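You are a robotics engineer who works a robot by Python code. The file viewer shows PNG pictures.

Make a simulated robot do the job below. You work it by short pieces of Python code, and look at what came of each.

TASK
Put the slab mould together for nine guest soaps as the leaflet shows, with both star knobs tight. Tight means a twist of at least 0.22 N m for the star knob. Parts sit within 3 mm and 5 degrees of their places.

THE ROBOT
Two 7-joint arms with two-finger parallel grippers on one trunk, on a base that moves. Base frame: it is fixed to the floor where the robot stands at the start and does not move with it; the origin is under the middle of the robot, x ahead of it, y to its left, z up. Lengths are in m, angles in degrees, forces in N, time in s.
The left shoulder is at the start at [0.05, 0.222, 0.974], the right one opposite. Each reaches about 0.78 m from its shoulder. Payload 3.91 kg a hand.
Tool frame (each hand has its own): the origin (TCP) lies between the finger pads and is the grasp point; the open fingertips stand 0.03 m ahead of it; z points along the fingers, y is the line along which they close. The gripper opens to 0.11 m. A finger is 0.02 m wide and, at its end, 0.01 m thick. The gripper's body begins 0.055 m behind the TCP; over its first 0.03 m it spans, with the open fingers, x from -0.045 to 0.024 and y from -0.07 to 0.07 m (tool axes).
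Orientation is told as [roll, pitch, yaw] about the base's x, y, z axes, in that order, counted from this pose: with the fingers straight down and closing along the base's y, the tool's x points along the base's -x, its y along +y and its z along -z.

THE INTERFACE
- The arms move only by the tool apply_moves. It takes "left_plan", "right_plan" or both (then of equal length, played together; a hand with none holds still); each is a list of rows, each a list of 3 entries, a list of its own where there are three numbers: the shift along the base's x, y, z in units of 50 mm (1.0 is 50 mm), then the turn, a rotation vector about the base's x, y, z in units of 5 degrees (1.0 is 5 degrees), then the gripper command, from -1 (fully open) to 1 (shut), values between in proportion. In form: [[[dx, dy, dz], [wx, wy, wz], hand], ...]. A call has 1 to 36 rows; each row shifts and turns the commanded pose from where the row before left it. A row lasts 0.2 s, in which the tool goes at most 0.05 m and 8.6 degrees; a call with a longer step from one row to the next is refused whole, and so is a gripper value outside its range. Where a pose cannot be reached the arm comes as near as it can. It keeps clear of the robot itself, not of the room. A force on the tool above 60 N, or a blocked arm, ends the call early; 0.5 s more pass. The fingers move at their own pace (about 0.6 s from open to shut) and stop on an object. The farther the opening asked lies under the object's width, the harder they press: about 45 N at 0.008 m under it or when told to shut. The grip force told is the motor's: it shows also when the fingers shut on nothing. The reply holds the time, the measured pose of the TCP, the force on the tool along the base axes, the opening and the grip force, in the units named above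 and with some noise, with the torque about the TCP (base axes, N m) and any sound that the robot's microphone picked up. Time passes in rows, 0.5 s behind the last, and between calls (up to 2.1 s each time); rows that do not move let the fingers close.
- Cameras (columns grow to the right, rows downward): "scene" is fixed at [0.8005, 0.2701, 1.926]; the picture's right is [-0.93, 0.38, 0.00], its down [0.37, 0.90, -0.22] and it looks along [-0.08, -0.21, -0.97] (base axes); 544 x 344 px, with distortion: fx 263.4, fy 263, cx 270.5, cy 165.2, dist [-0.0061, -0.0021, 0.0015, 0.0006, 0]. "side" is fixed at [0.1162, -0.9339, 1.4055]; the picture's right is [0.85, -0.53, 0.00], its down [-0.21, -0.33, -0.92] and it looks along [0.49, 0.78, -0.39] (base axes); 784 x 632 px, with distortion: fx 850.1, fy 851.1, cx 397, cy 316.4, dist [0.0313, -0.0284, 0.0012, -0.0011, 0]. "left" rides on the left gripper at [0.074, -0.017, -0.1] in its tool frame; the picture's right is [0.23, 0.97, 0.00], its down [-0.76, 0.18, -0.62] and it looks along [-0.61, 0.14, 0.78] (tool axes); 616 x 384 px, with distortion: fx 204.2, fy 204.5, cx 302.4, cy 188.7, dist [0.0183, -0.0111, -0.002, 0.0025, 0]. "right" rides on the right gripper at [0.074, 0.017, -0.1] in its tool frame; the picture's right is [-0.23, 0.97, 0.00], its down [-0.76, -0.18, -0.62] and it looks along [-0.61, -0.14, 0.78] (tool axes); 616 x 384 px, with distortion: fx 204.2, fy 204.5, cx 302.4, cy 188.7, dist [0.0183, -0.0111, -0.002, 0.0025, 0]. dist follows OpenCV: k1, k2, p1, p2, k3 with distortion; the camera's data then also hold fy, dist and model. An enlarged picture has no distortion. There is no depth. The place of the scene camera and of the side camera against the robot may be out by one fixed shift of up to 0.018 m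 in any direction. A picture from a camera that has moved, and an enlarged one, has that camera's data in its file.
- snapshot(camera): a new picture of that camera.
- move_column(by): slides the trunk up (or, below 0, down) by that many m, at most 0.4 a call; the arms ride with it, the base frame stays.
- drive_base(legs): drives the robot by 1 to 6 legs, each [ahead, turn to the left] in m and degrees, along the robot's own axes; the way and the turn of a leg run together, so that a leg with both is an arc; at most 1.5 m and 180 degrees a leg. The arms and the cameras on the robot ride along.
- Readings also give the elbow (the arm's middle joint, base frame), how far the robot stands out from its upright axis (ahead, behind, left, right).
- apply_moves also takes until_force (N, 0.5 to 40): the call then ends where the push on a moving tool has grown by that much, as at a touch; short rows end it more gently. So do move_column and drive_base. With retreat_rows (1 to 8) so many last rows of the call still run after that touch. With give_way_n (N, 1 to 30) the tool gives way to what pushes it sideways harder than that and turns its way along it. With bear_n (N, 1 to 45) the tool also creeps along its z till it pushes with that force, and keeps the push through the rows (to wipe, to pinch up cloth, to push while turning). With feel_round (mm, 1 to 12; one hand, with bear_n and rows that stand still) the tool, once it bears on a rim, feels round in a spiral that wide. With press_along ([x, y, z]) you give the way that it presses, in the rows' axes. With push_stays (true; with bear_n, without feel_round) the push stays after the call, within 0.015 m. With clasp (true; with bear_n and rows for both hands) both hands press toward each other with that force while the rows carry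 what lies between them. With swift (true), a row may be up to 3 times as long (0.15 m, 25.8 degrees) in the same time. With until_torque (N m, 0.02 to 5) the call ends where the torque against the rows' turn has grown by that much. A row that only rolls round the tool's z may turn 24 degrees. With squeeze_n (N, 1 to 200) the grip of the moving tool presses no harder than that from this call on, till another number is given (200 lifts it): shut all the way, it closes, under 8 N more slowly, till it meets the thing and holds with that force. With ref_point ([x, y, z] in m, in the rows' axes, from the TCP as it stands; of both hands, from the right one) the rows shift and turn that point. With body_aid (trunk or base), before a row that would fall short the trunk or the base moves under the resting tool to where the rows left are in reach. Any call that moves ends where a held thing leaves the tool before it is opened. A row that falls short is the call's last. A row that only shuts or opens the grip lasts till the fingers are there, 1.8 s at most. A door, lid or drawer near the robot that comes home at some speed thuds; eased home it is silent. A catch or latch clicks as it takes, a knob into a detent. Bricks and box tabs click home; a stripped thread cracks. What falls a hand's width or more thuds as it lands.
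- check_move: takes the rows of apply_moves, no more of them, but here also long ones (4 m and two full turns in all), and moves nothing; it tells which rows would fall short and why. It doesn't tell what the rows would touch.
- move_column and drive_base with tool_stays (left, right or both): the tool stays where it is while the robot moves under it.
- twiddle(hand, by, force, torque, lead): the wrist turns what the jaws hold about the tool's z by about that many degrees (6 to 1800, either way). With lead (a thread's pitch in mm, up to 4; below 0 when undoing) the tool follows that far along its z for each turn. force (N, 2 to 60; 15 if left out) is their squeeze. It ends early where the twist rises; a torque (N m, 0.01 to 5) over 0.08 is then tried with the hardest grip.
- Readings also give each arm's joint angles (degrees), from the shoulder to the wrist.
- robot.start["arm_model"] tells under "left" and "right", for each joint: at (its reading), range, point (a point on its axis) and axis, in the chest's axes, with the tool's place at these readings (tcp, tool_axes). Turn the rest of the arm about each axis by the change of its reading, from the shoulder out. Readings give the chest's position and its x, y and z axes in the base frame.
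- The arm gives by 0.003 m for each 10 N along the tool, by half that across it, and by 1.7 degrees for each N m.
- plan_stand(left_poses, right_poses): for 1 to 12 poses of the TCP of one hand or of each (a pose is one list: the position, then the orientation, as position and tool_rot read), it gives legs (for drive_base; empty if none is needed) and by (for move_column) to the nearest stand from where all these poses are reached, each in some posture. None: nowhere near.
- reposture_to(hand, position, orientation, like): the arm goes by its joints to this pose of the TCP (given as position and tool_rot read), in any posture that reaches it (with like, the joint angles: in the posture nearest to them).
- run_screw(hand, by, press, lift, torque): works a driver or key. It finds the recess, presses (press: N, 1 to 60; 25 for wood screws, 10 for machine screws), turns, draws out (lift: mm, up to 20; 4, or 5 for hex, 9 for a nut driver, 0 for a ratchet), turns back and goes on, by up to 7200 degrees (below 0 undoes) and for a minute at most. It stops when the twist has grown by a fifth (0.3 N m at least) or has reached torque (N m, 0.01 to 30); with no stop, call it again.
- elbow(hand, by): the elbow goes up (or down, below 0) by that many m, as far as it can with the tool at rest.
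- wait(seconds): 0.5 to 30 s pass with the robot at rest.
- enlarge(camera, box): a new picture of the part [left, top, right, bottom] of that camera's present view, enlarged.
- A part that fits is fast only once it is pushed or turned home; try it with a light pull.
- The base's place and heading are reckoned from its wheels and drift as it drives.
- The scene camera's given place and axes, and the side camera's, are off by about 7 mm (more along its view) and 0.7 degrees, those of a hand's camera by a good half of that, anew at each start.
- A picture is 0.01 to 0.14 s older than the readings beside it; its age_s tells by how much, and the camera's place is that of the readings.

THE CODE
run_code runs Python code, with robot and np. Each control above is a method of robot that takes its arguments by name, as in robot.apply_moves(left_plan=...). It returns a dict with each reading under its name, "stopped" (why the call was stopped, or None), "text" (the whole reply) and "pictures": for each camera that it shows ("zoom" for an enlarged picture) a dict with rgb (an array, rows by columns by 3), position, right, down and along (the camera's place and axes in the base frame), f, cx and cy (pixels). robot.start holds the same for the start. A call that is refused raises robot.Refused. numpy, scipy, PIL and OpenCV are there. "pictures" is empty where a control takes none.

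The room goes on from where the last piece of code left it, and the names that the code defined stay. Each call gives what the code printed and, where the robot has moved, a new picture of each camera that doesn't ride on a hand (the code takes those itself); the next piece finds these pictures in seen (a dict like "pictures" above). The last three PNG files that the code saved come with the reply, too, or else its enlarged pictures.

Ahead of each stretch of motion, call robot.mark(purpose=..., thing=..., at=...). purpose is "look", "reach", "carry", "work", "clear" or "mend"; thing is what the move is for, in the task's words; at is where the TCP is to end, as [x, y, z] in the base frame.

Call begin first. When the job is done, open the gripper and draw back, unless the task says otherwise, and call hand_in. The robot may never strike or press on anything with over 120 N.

Request:
begin()

```text
The code runs in /workdir/runs/start0.
time_s: 0.0
left_position: [0.3557, 0.19, 1.0824]
left_tool_rot: [0.0, 0.0, 0.0]
left_contact_force: [0.8, 0.5, -0.5]
left_moment: [0.02, -0.01, -0.01]
left_gripper_width: 0.1102
left_grasp_force: 0.2
left_joint angles: [134.3, 41.7, -90.1, 94.0, 127.6, -115.2, 61.0]
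left_elbow: [0.2159, 0.4053, 1.1375]
right_position: [0.3304, -0.0862, 1.1512]
right_tool_rot: [0.1, 0.0, 0.1]
right_contact_force: [0.3, -0.9, -0.2]
right_moment: [0.0, 0.02, -0.02]
right_gripper_width: 0.11
right_grasp_force: 0.0
right_joint angles: [144.1, 21.7, -92.4, 77.9, -41.4, 115.2, -113.4]
right_elbow: [0.2144, -0.3138, 1.2065]
trunk travel left (down, up): [-0.216, 0.266]
robot x, y, heading: [-0.0026, -0.0024, -0.2]
stands out: [0.403, 0.293, 0.467, 0.376]
chest position: [0.0006, -0.0005, 0.9745]
chest axes: [[1.0, 0.0, 0.0], [0.0, 1.0, 0.0], [0.0, 0.0, 1.0]]
at 0 s; pictures: scene, side
```

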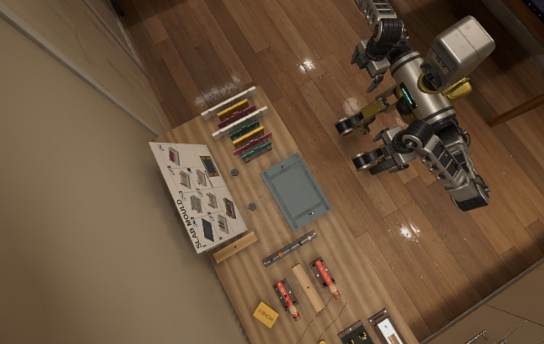

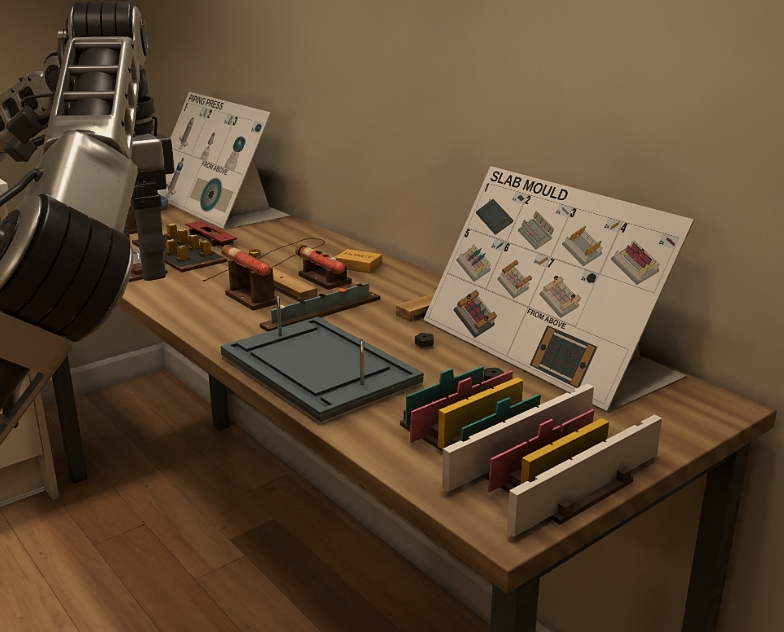

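```python
from PIL import Image
import json
def sv(p,name,scale=1):
    im=Image.fromarray(p['rgb'] if isinstance(p,dict) else p)
    if scale!=1: im=im.resize((int(im.width*scale),int(im.height*scale)),Image.LANCZOS)
    im.save(name)
r=robot.enlarge(camera='side',box=[420,155,700,415]); print(r['text']); z=r['pictures']['zoom']; print({k:(v.shape if k=='rgb' else v) for k,v in z.items()})
sv(z,'a.png')
r=robot.enlarge(camera='scene',box=[140,130,260,260]); sv(r['pictures']['zoom'],'b.png')
r=robot.enlarge(camera='side',box=[390,340,680,550]); sv(r['pictures']['zoom'],'c.png')
print(robot.start.keys()); print(robot.start['arm_model'])
```

```text
2.45 times; it has an f, cx and cy of its own
{'position': array([ 0.1162, -0.9339,  1.4055]), 'right': array([ 0.8465, -0.5324,  0.    ]), 'down': array([-0.2064, -0.3282, -0.9218]), 'along': array([ 0.4907,  0.7803, -0.3878]), 'f': 2083.8, 'cx': -6.8, 'cy': 394.9, 'age_s': 0.036, 'rgb': (636, 784, 3)}
dict_keys(['stopped', 'text', 'time_s', 'left_position', 'left_tool_rot', 'left_contact_force', 'left_moment', 'left_gripper_width', 'left_grasp_force', 'left_joint angles', 'left_elbow', 'right_position', 'right_tool_rot', 'right_contact_force', 'right_moment', 'right_gripper_width', 'right_grasp_force', 'right_joint angles', 'right_elbow', 'trunk travel left (down, up)', 'robot x, y, heading', 'stands out', 'chest position', 'chest axes', 'pictures', 'arm_model'])
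{'left': {'at': [134.28, 41.75, -90.11, 94.05, 127.62, -115.17, 61.04], 'range': [[-66.0, 170.0], [-23.0, 147.0], [-147.0, 147.0], [2.0, 144.0], [-164.0, 164.0], [-115.0, 115.0], [-172.0, 172.0]], 'point': [[0.05, 0.1578, 0.0], [0.05, 0.2222, 0.0], [0.0977, 0.2817, 0.0465], [0.2185, 0.4055, 0.1643], [0.2703, 0.3448, 0.2146], [0.3563, 0.1898, 0.2979], [0.3563, 0.1898, 0.2429]], 'axis': [[0.0, -1.0, 0.0], [-0.6982, 0.0, 0.7159], [-0.5341, -0.6659, -0.5209], [0.6973, 0.0014, -0.7167], [-0.4391, 0.7912, -0.4257], [-0.8744, -0.4852, 0.0001], [-0.0002, 0.0004, 1.0]], 'slides': [False, False, False, False, False, False, False], 'tcp': [0.3563, 0.1898, 0.1079], 'tool_axes': [[-1.0, -0.0012, -0.0002], [-0.0012, 1.0, -0.0004], [0.0002, -0.0004, -1.0]]}, 'right': {'at': [144.08, 21.69, -92.4, 77.91, -41.43, 115.16, -113.38], 'range': [[-66.0, 170.0], [-23.0, 147.0], [-147.0, 147.0], [2.0, 144.0], [-164.0, 164.0], [-115.0, 115.0], [-172.0, 172.0]], 'point': [[0.05, -0.1578, 0.0], [0.05, -0.2222, 0.0], [0.0987, -0.2552, 0.0672], [0.2172, -0.3137, 0.2294], [0.26, -0.2483, 0.2823], [0.3303, -0.0857, 0.3657], [0.3303, -0.0856, 0.3107]], 'axis': [[0.0, -1.0, 0.0], [0.8098, 0.0, -0.5867], [0.5451, -0.3696, 0.7525], [-0.8, 0.0388, 0.5987], [0.3592, 0.8303, 0.4261], [-0.9178, 0.397, 0.0], [0.0004, 0.0009, -1.0]], 'slides': [False, False, False, False, False, False, False], 'tcp': [0.3304, -0.0855, 0.1757], 'tool_axes': [[-1.0, 0.0001, -0.0004], [0.0001, 1.0, 0.0009], [0.0004, 0.0009, -1.0]]}}
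at 0 s; pictures: a.png, b.png, c.png
```

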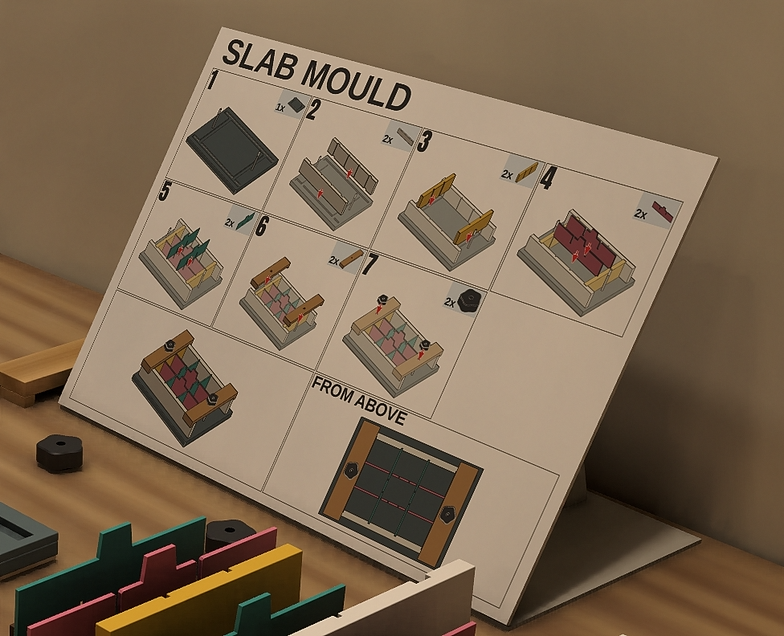

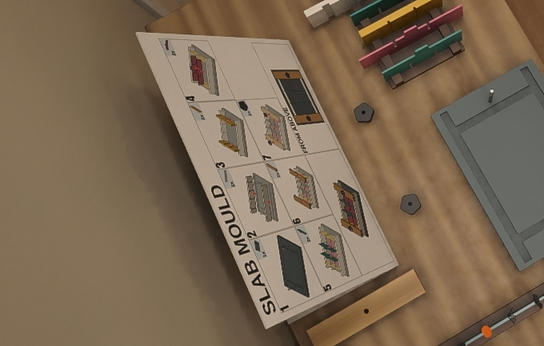

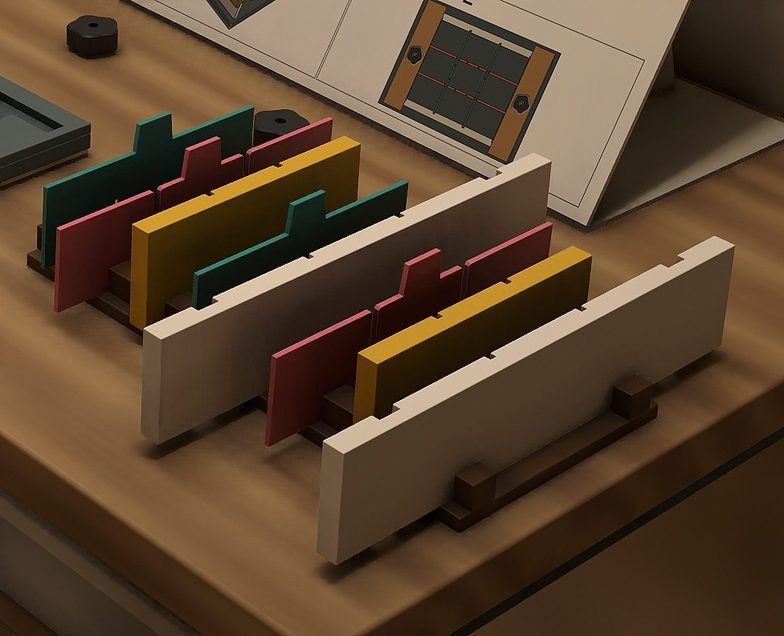

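```python
def zoom(cam,box,name):
    r=robot.enlarge(camera=cam,box=box); z=r['pictures']['zoom']; sv(z,name); return z
zoom('side',[470,180,600,280],'a.png')
zoom('side',[555,200,685,300],'b.png')
zoom('side',[440,220,600,345],'c.png')
```

```text
at 0 s; pictures: a.png, b.png, c.png
```

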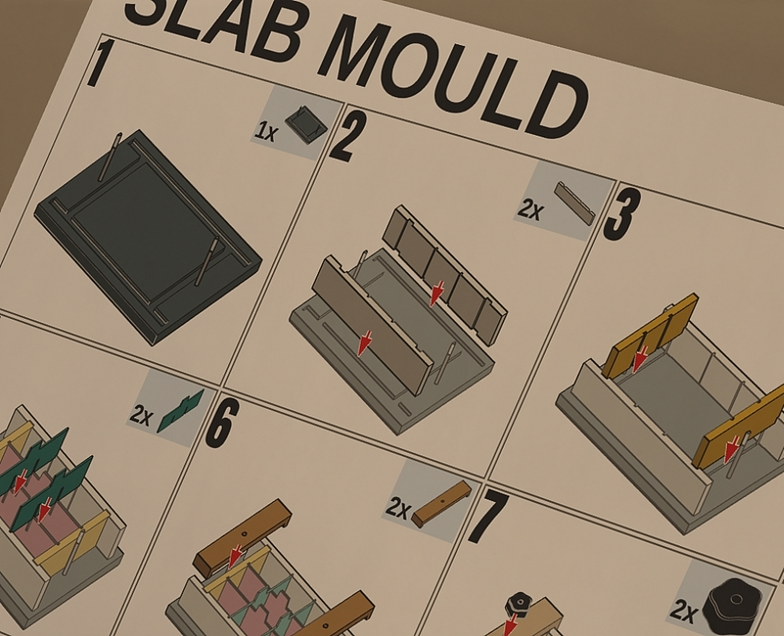

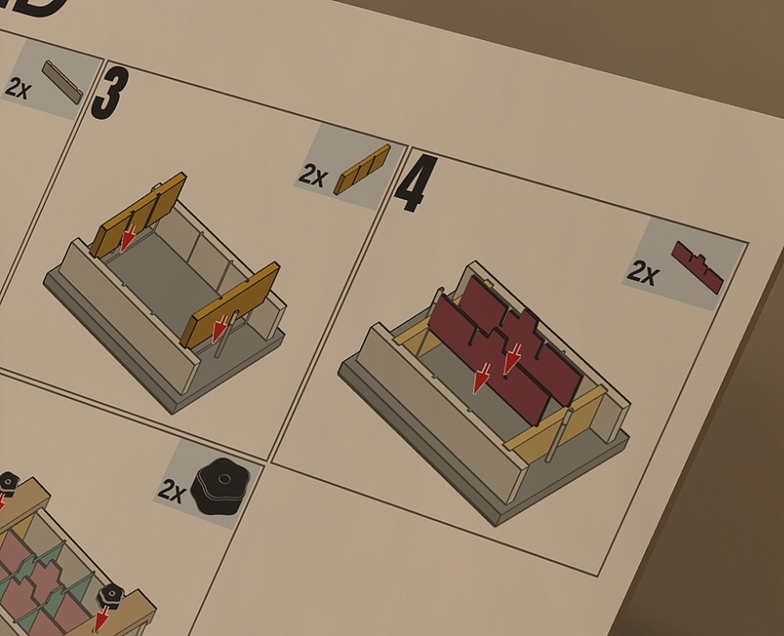

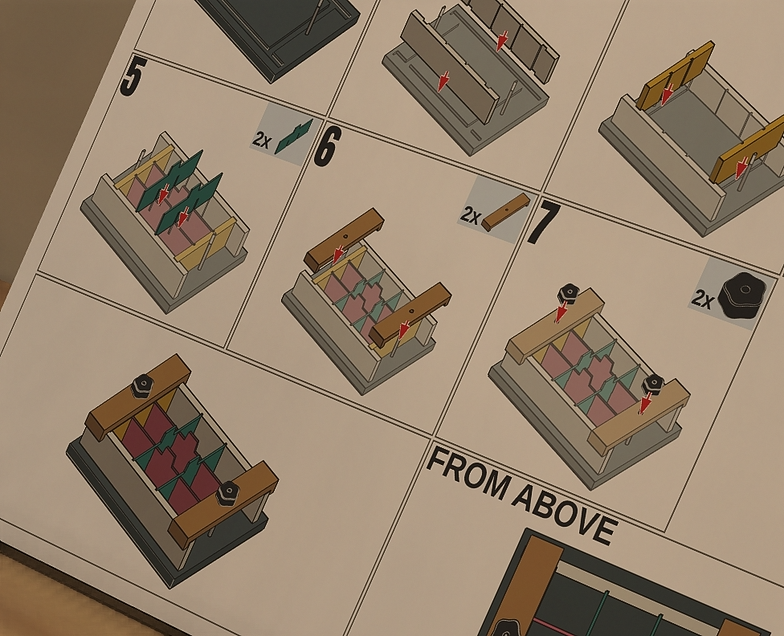

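```python
zoom('side',[510,305,630,400],'a.png')
zoom('side',[205,270,455,440],'b.png')
zoom('scene',[185,70,345,240],'c.png')
```

```text
at 0 s; pictures: a.png, b.png, c.png
```

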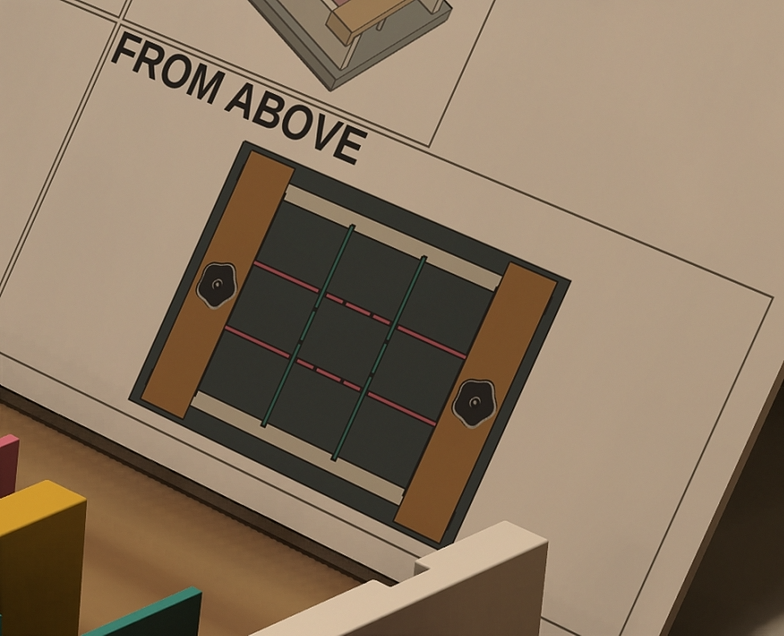

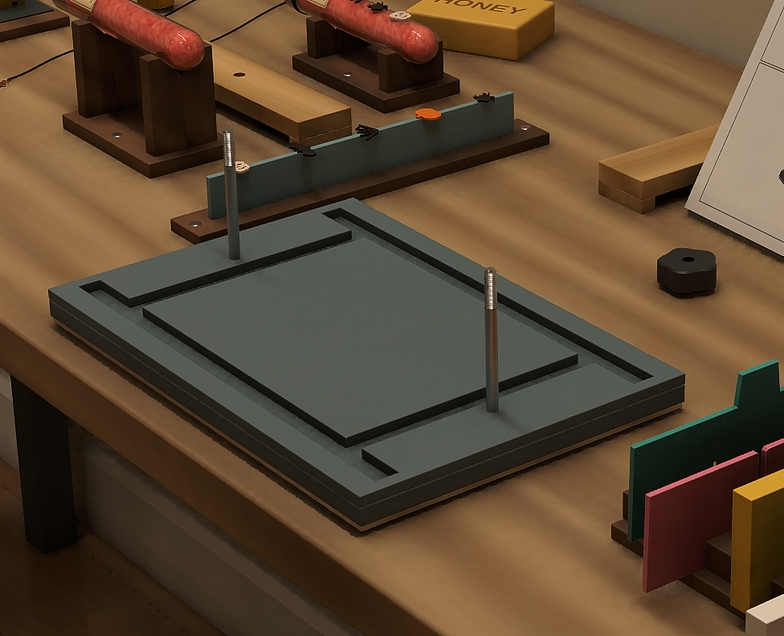

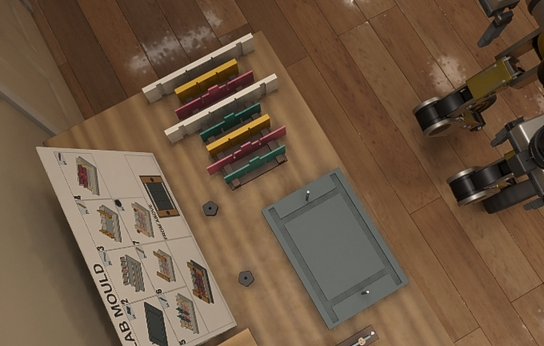

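```python
zoom('scene',[195,205,375,335],'a.png')
zoom('scene',[190,78,290,170],'b.png')
zoom('side',[200,220,450,350],'c.png')
```

```text
at 0 s; pictures: a.png, b.png, c.png
```

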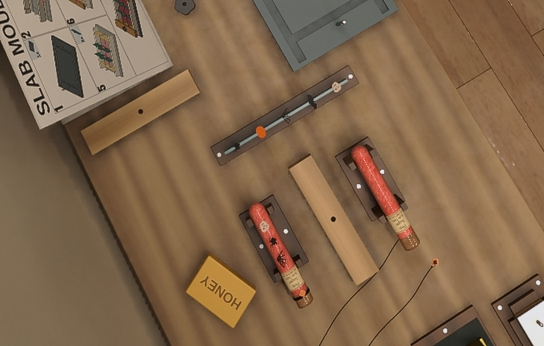

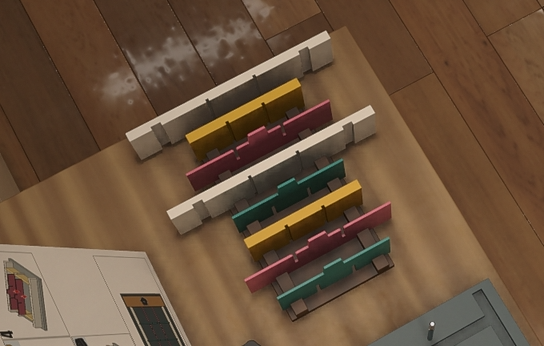

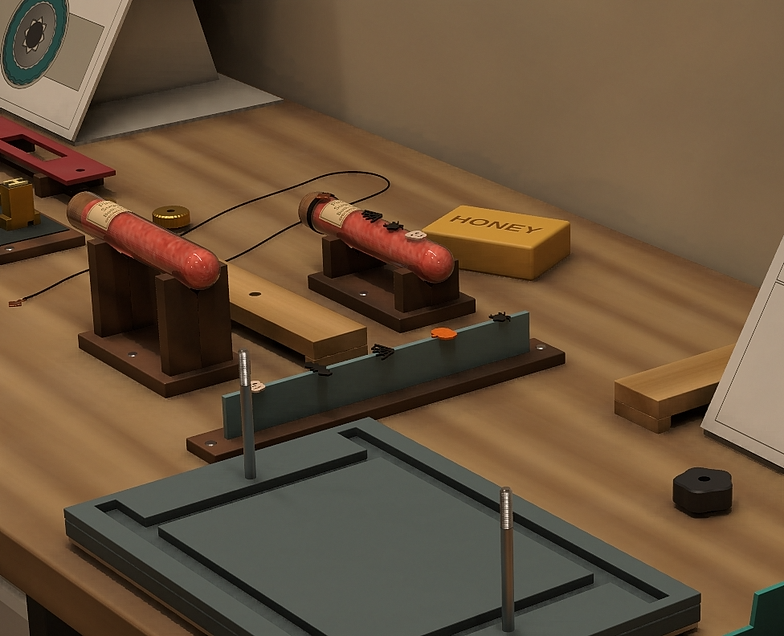

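```python
import cv2
def ray(p,u,v):
    if 'dist' in p and p['dist'] is not None:
        K=np.array([[p['f'],0,p['cx']],[0,p.get('fy',p['f']),p['cy']],[0,0,1]])
        x,y=cv2.undistortPoints(np.array([[[u,v]]],float),K,np.array(p['dist'],float))[0,0]
    else:
        x=(u-p['cx'])/p['f']; y=(v-p['cy'])/p.get('fy',p['f'])
    d=np.array(p['along'])+x*np.array(p['right'])+y*np.array(p['down'])
    return np.array(p['position'],float), d/np.linalg.norm(d)
def proj(p,P):
    P=np.atleast_2d(np.array(P,float))-np.array(p['position'])
    c=np.stack([P@np.array(p['right']),P@np.array(p['down']),P@np.array(p['along'])],1)
    K=np.array([[p['f'],0,p['cx']],[0,p.get('fy',p['f']),p['cy']],[0,0,1]])
    d=np.array(p['dist'],float) if p.get('dist') is not None else np.zeros(5)
    return cv2.projectPoints(c,np.zeros(3),np.zeros(3),K,d)[0][:,0]
def onz(p,u,v,z):
    o,d=ray(p,u,v); return o+d*(z-o[2])/d[2]
def tri(*obs):
    A=np.zeros((3,3));b=np.zeros(3);rs=[]
    for p,u,v in obs:
        o,d=ray(p,u,v);M=np.eye(3)-np.outer(d,d);A+=M;b+=M@o;rs.append((o,M))
    X=np.linalg.solve(A,b)
    return X,[float(np.linalg.norm(M@(X-o))) for o,M in rs]
np.set_printoptions(precision=4,suppress=True)
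for k,v in robot.start['pictures'].items(): print(k,{a:b for a,b in v.items() if a!='rgb'})
Zs_base=zoom('scene',[250,145,350,235],'a.png')
Zd_base=zoom('side',[210,280,440,430],'b.png')
sv(Zs_base,'a.png',2)
```

```text
scene {'position': array([0.8005, 0.2701, 1.926 ]), 'right': array([-0.9265,  0.3763,  0.    ]), 'down': array([ 0.3668,  0.903 , -0.2236]), 'along': array([-0.0841, -0.2071, -0.9747]), 'f': 263.4, 'cx': 270.5, 'cy': 165.2, 'fy': 263.0, 'dist': array([-0.0061, -0.0021,  0.0015,  0.0006,  0.    ]), 'model': 'radial', 'age_s': 0.045}
right {'position': array([ 0.2583, -0.0691,  1.2507]), 'right': array([0.2277, 0.9737, 0.0018]), 'down': array([ 0.7607, -0.1791,  0.624 ]), 'along': array([ 0.608 , -0.1407, -0.7814]), 'f': 204.2, 'cx': 302.4, 'cy': 188.7, 'fy': 204.5, 'dist': array([ 0.0183, -0.0111, -0.002 ,  0.0025,  0.    ]), 'model': 'radial', 'age_s': 0.054}
left {'position': array([0.2828, 0.1718, 1.182 ]), 'right': array([-0.2265,  0.9741, -0.    ]), 'down': array([0.7612, 0.1771, 0.6239]), 'along': array([ 0.6077,  0.1412, -0.7815]), 'f': 204.2, 'cx': 302.4, 'cy': 188.7, 'fy': 204.5, 'dist': array([ 0.0183, -0.0111, -0.002 ,  0.0025,  0.    ]), 'model': 'radial', 'age_s': 0.025}
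side {'position': array([ 0.1162, -0.9339,  1.4055]), 'right': array([ 0.8465, -0.5324,  0.    ]), 'down': array([-0.2064, -0.3282, -0.9218]), 'along': array([ 0.4907,  0.7803, -0.3878]), 'f': 850.1, 'cx': 397.0, 'cy': 316.4, 'fy': 851.1, 'dist': array([ 0.0313, -0.0284,  0.0012, -0.0011,  0.    ]), 'model': 'radial', 'age_s': 0.036}
at 0 s; pictures: b.png, a.png
```

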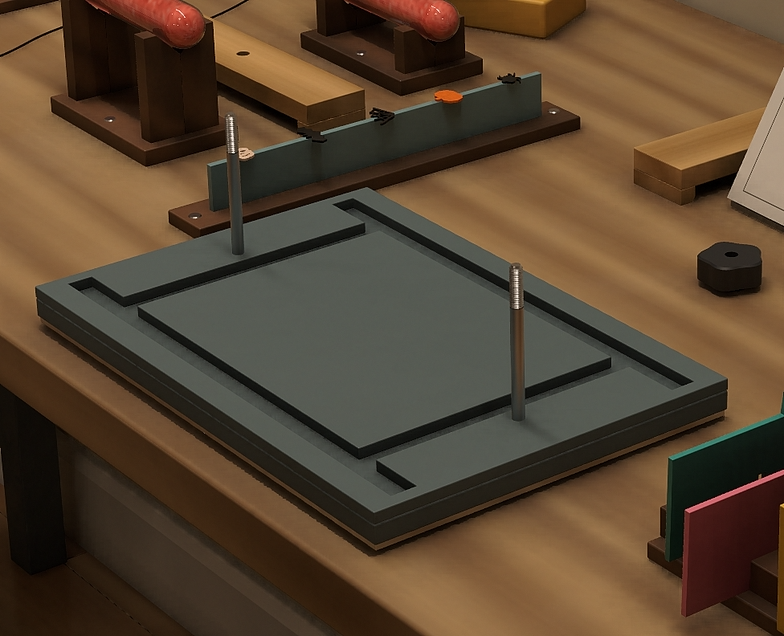

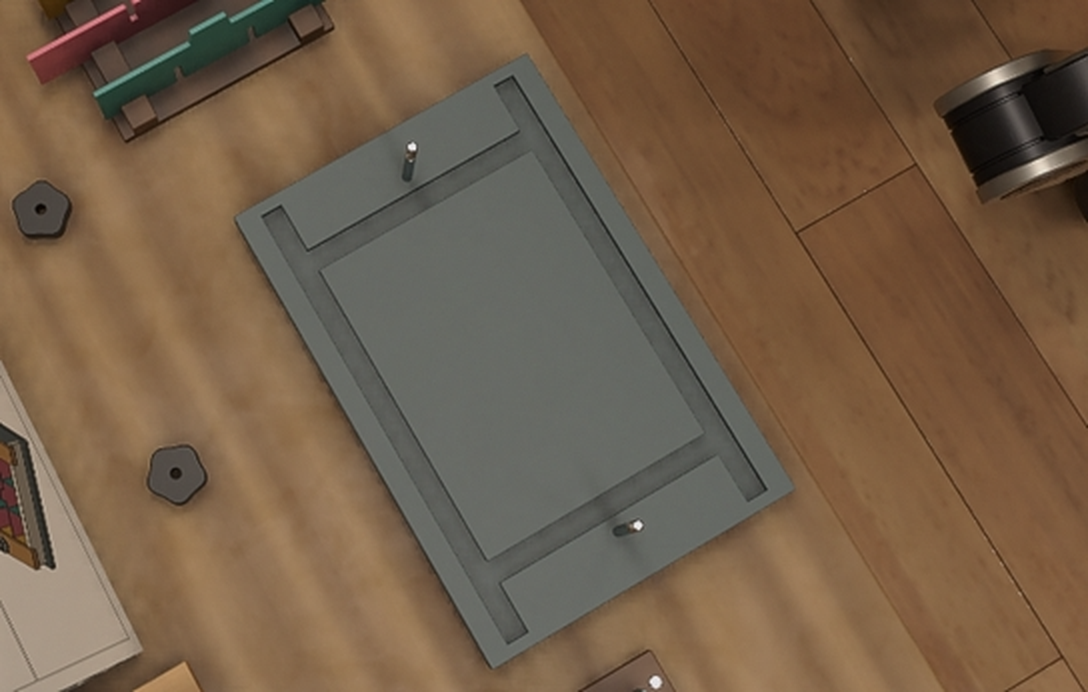

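```python
def s2(u,v,s=2): return ((u+0.5)/s-0.5,(v+0.5)/s-0.5)
pts={'c_nearR':((527,55),(376,512)),'c_farR':((235,217),(727,378)),'c_farL':((493,668),(366,187)),'c_nearL':((793,489),(36,287)),
'studR_top':((412,147),(516,265)),'studR_bot':((407,179),(518,418)),'studL_top':((638,525),(231,116)),'studL_bot':((617,531),(237,252)),
'in_nearR':((532,152),(359,447)),'in_farR':((320,270),(611,358)),'in_nearL':((704,434),(138,306)),'knobL':((175,473),(731,254))}
for k,(a,b) in pts.items():
    print(k,*tri((Zs_base,*s2(*a)),(Zd_base,*b)))
sv(robot.start['pictures']['left'],'a.png',2);sv(robot.start['pictures']['right'],'b.png',2)
```

```text
c_nearR [0.5794 0.0206 0.8161] [0.00806808024667879, 0.008068080246678827]
c_farR [0.7688 0.0444 0.8164] [0.009011468556278955, 0.009011468556278917]
c_farL [0.7313 0.3247 0.8198] [0.008172904164664922, 0.008172904164664836]
c_nearL [0.5424 0.3006 0.819 ] [0.0065285389681341505, 0.00652853896813414]
studR_top [0.6705 0.0603 0.8907] [0.007952042549664903, 0.007952042549664829]
studR_bot [0.6706 0.0614 0.8164] [0.008131765813986447, 0.00813176581398652]
studL_top [0.6408 0.2845 0.8921] [0.007707009279405921, 0.007707009279405654]
studL_bot [0.6404 0.2847 0.8198] [0.007157868679730237, 0.007157868679730159]
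in_nearR [0.5992 0.0741 0.8169] [0.007777464197740745, 0.007777464197740873]
in_farR [0.7359 0.0905 0.8163] [0.008771332166651062, 0.008771332166651108]
in_nearL [0.5751 0.2551 0.8186] [0.007112816130434382, 0.007112816130434455]
knobL [0.8514 0.1639 0.8127] [0.00891339735668596, 0.008913397356685985]
at 0 s; pictures: a.png, b.png
```

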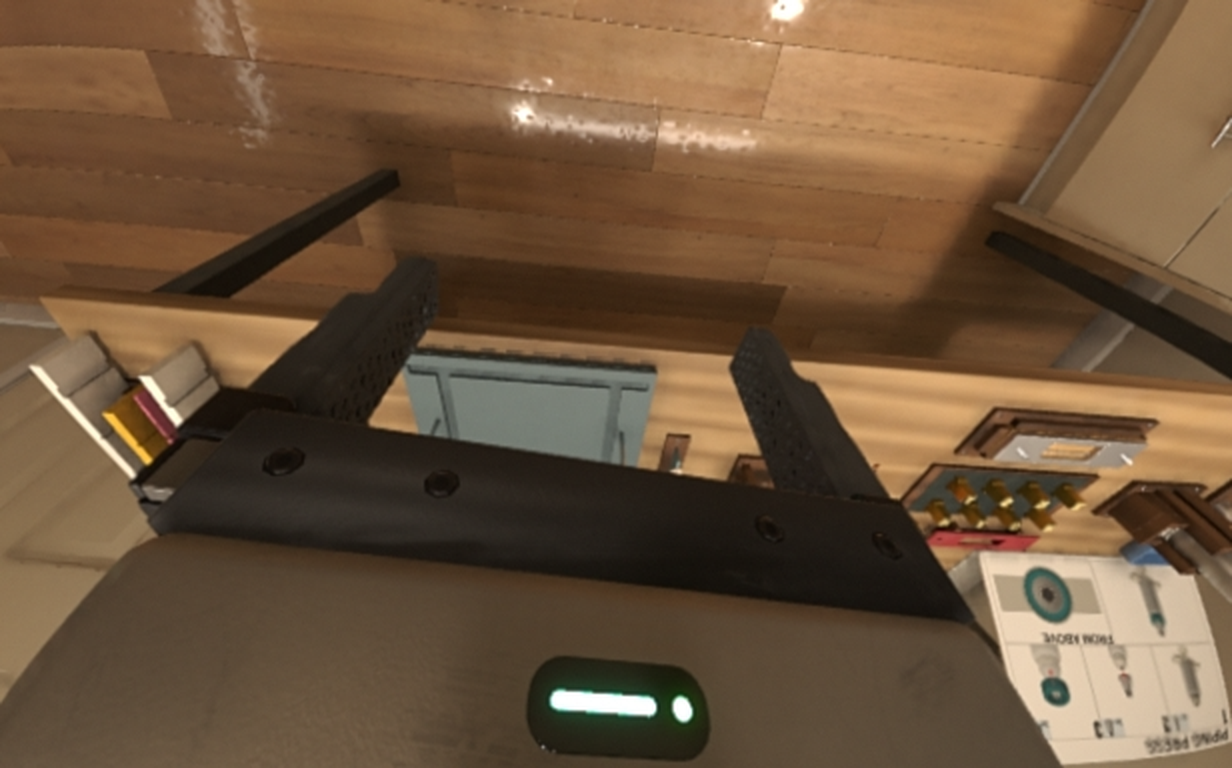

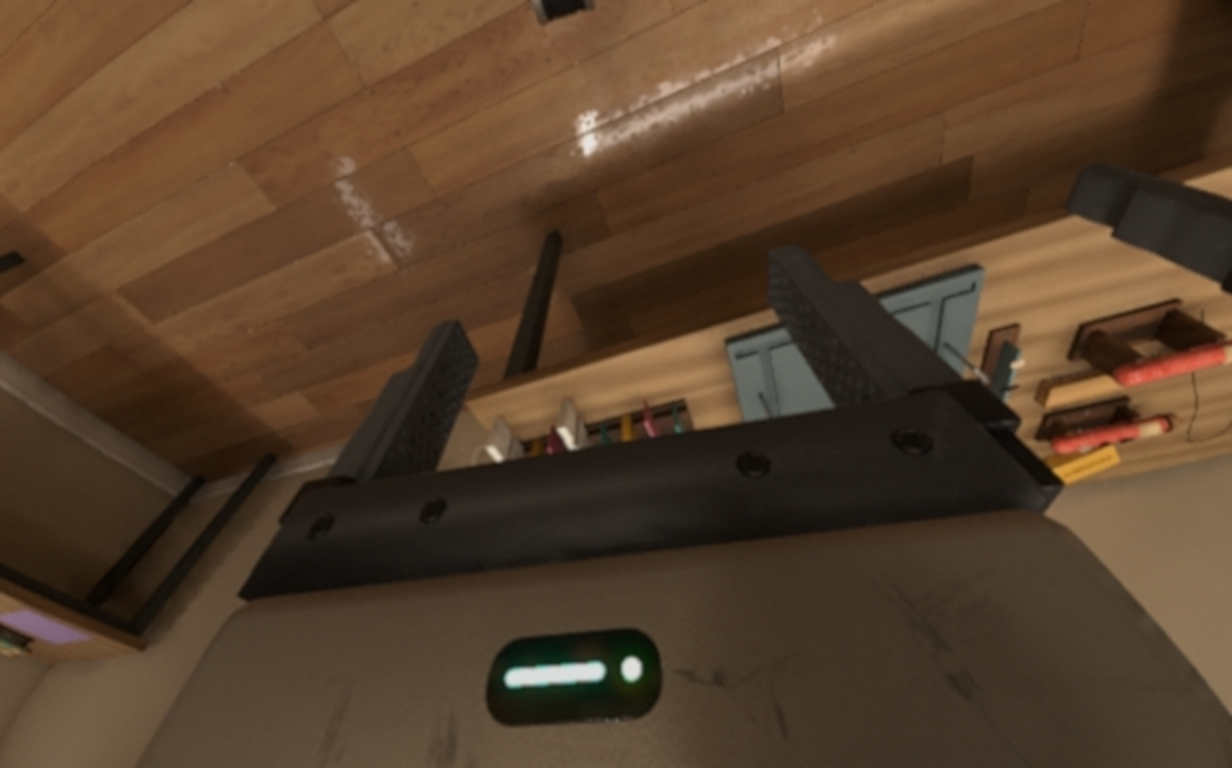

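```python
Zs_rack=zoom('scene',[195,80,285,168],'a.png'); sv(Zs_rack,'a.png',2.5)
Zd_rack=zoom('side',[395,355,670,545],'b.png'); sv(Zd_rack,'b.png',2)
```

```text
at 0 s; pictures: a.png, b.png
```

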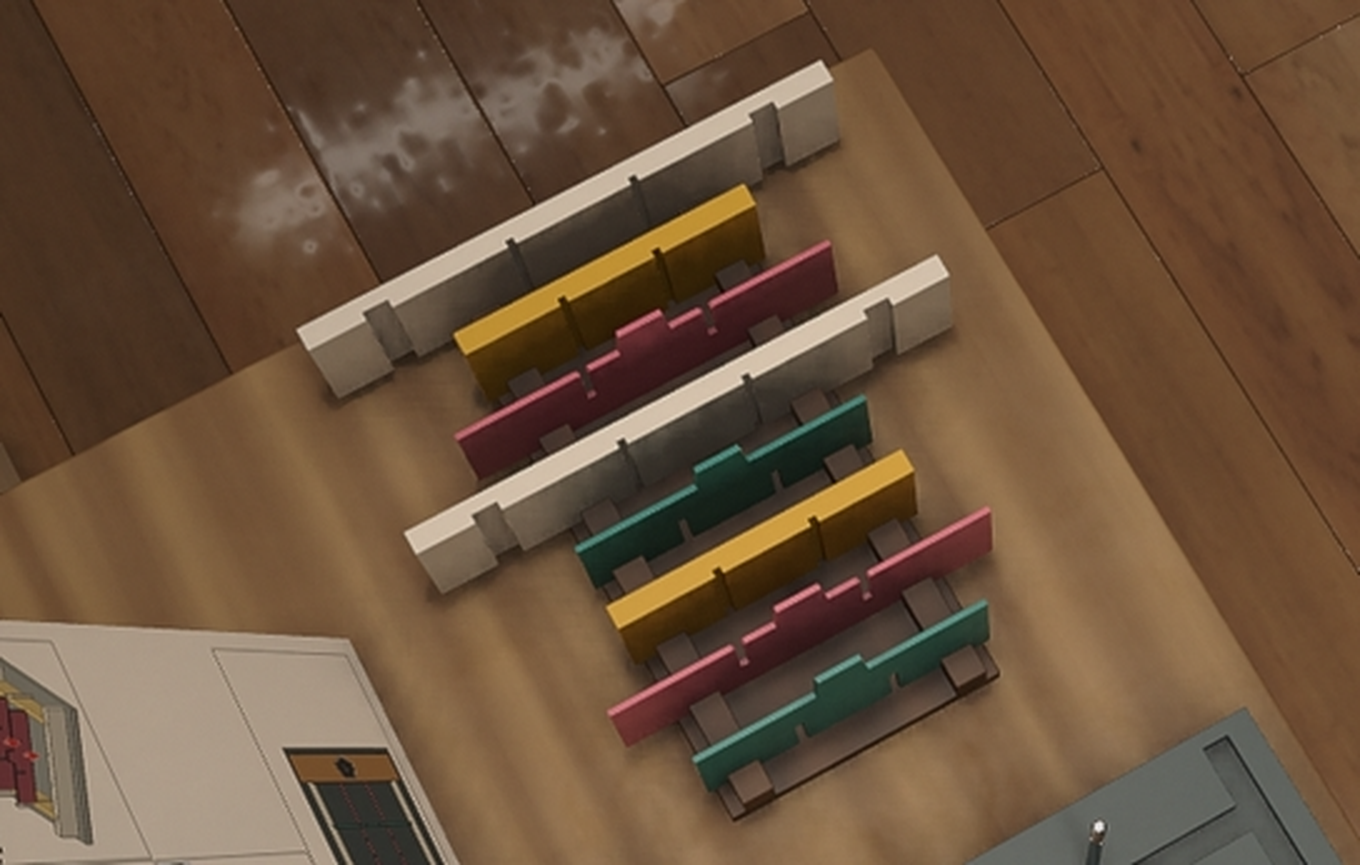

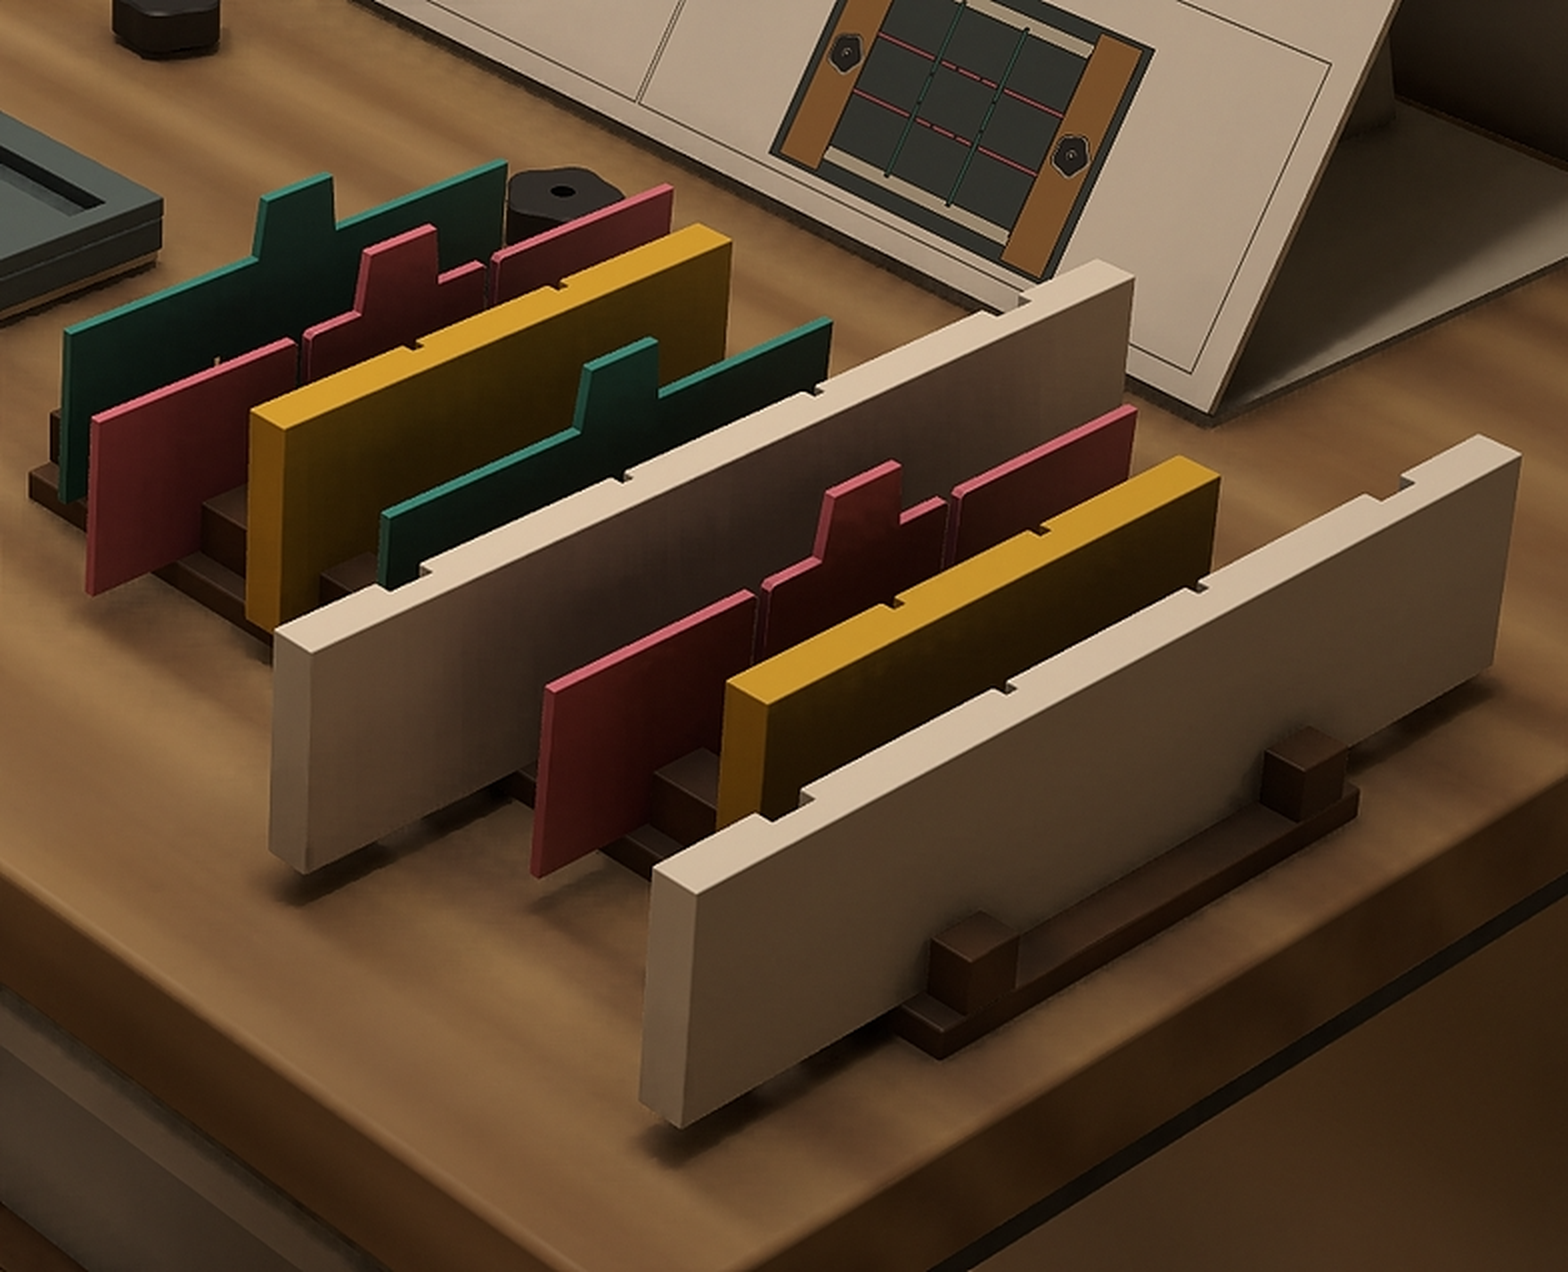

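```python
Zs_rob=zoom('scene',[300,0,544,230],'a.png'); sv(Zs_rob,'a.png',2)
Zl0=zoom('left',[190,150,350,250],'b.png'); sv(Zl0,'b.png',2)
Zl1=zoom('left',[0,140,160,240],'c.png'); sv(Zl1,'c.png',2)
print({a:b for a,b in Zl1.items() if a!='rgb'})
```

```text
{'position': array([0.2828, 0.1718, 1.182 ]), 'right': array([-0.2265,  0.9741, -0.    ]), 'down': array([0.7612, 0.1771, 0.6239]), 'along': array([ 0.6077,  0.1412, -0.7815]), 'f': 737.1, 'cx': 1128.8, 'cy': 183.7, 'age_s': 0.025}
at 0 s; pictures: a.png, b.png, c.png
```

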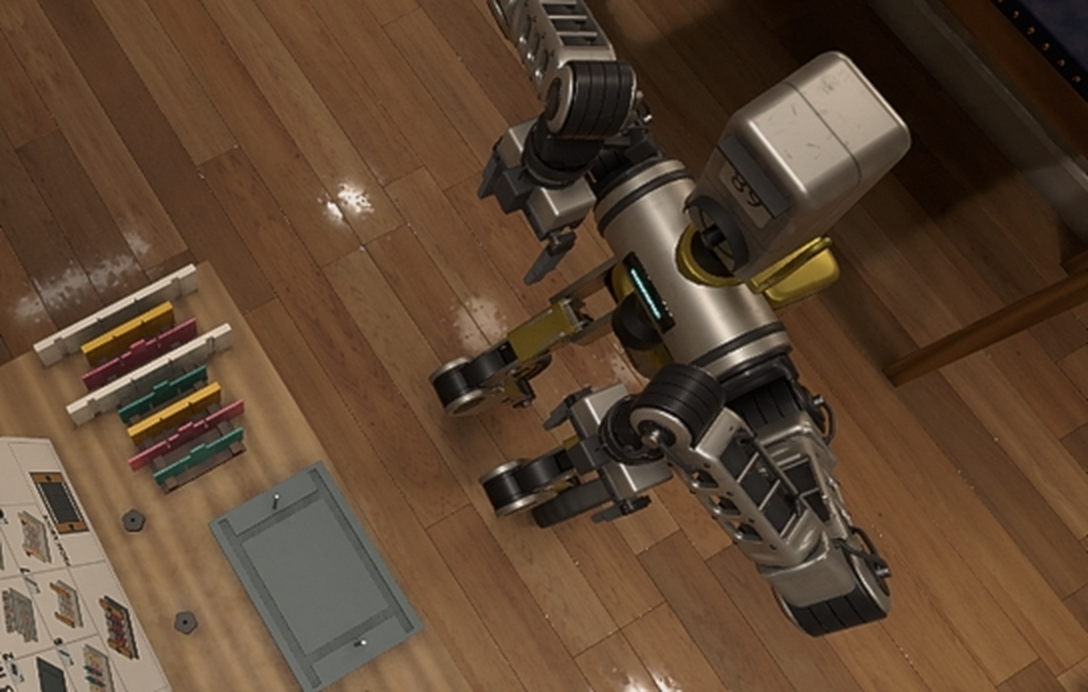

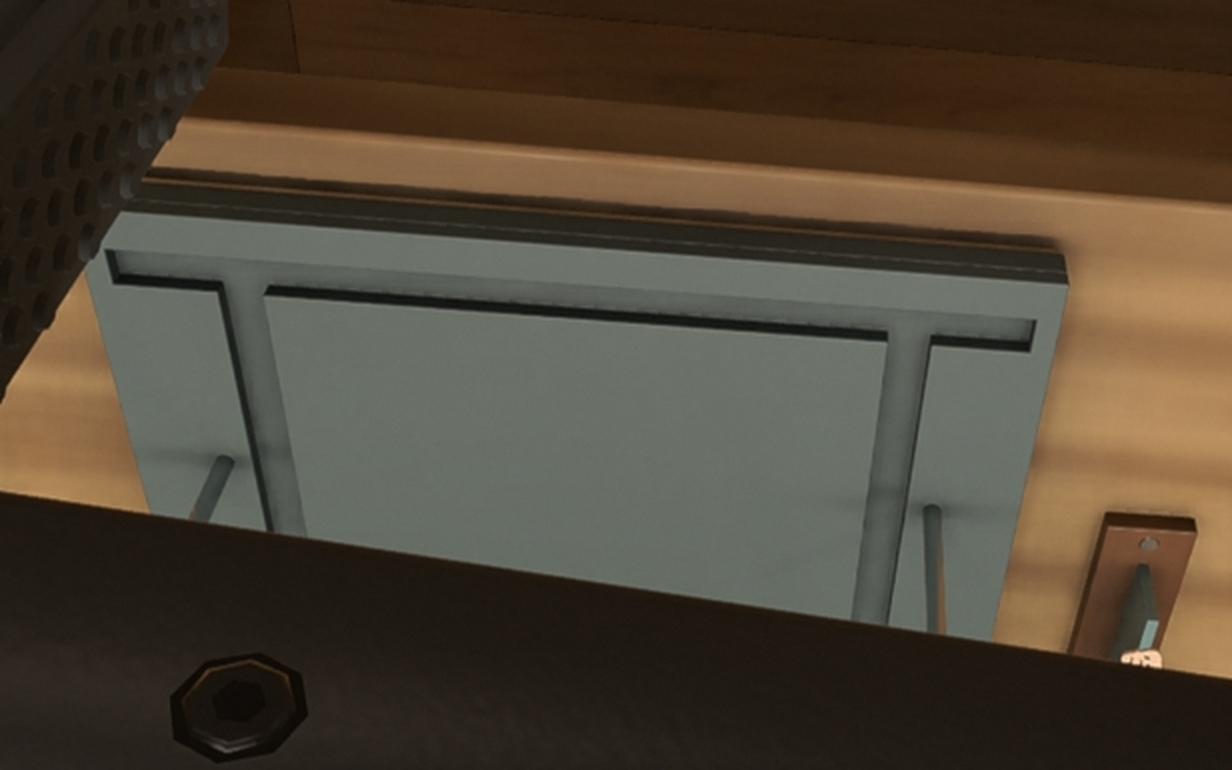

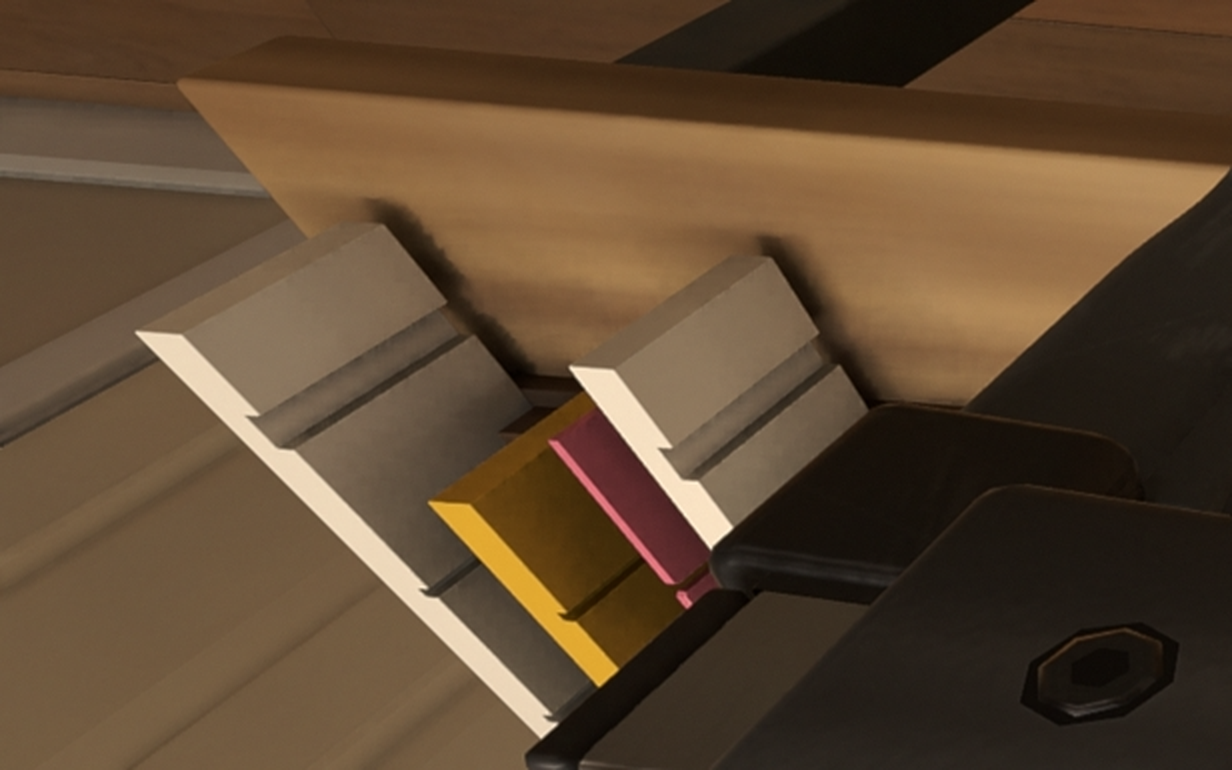

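```python
Zr0=zoom('right',[350,120,510,220],'a.png'); sv(Zr0,'a.png',2)
Zr1=zoom('right',[225,165,355,246],'b.png'); sv(Zr1,'b.png',2)
Zs_bars=zoom('scene',[200,220,350,325],'c.png'); sv(Zs_bars,'c.png',2)
```

```text
at 0 s; pictures: a.png, b.png, c.png
```

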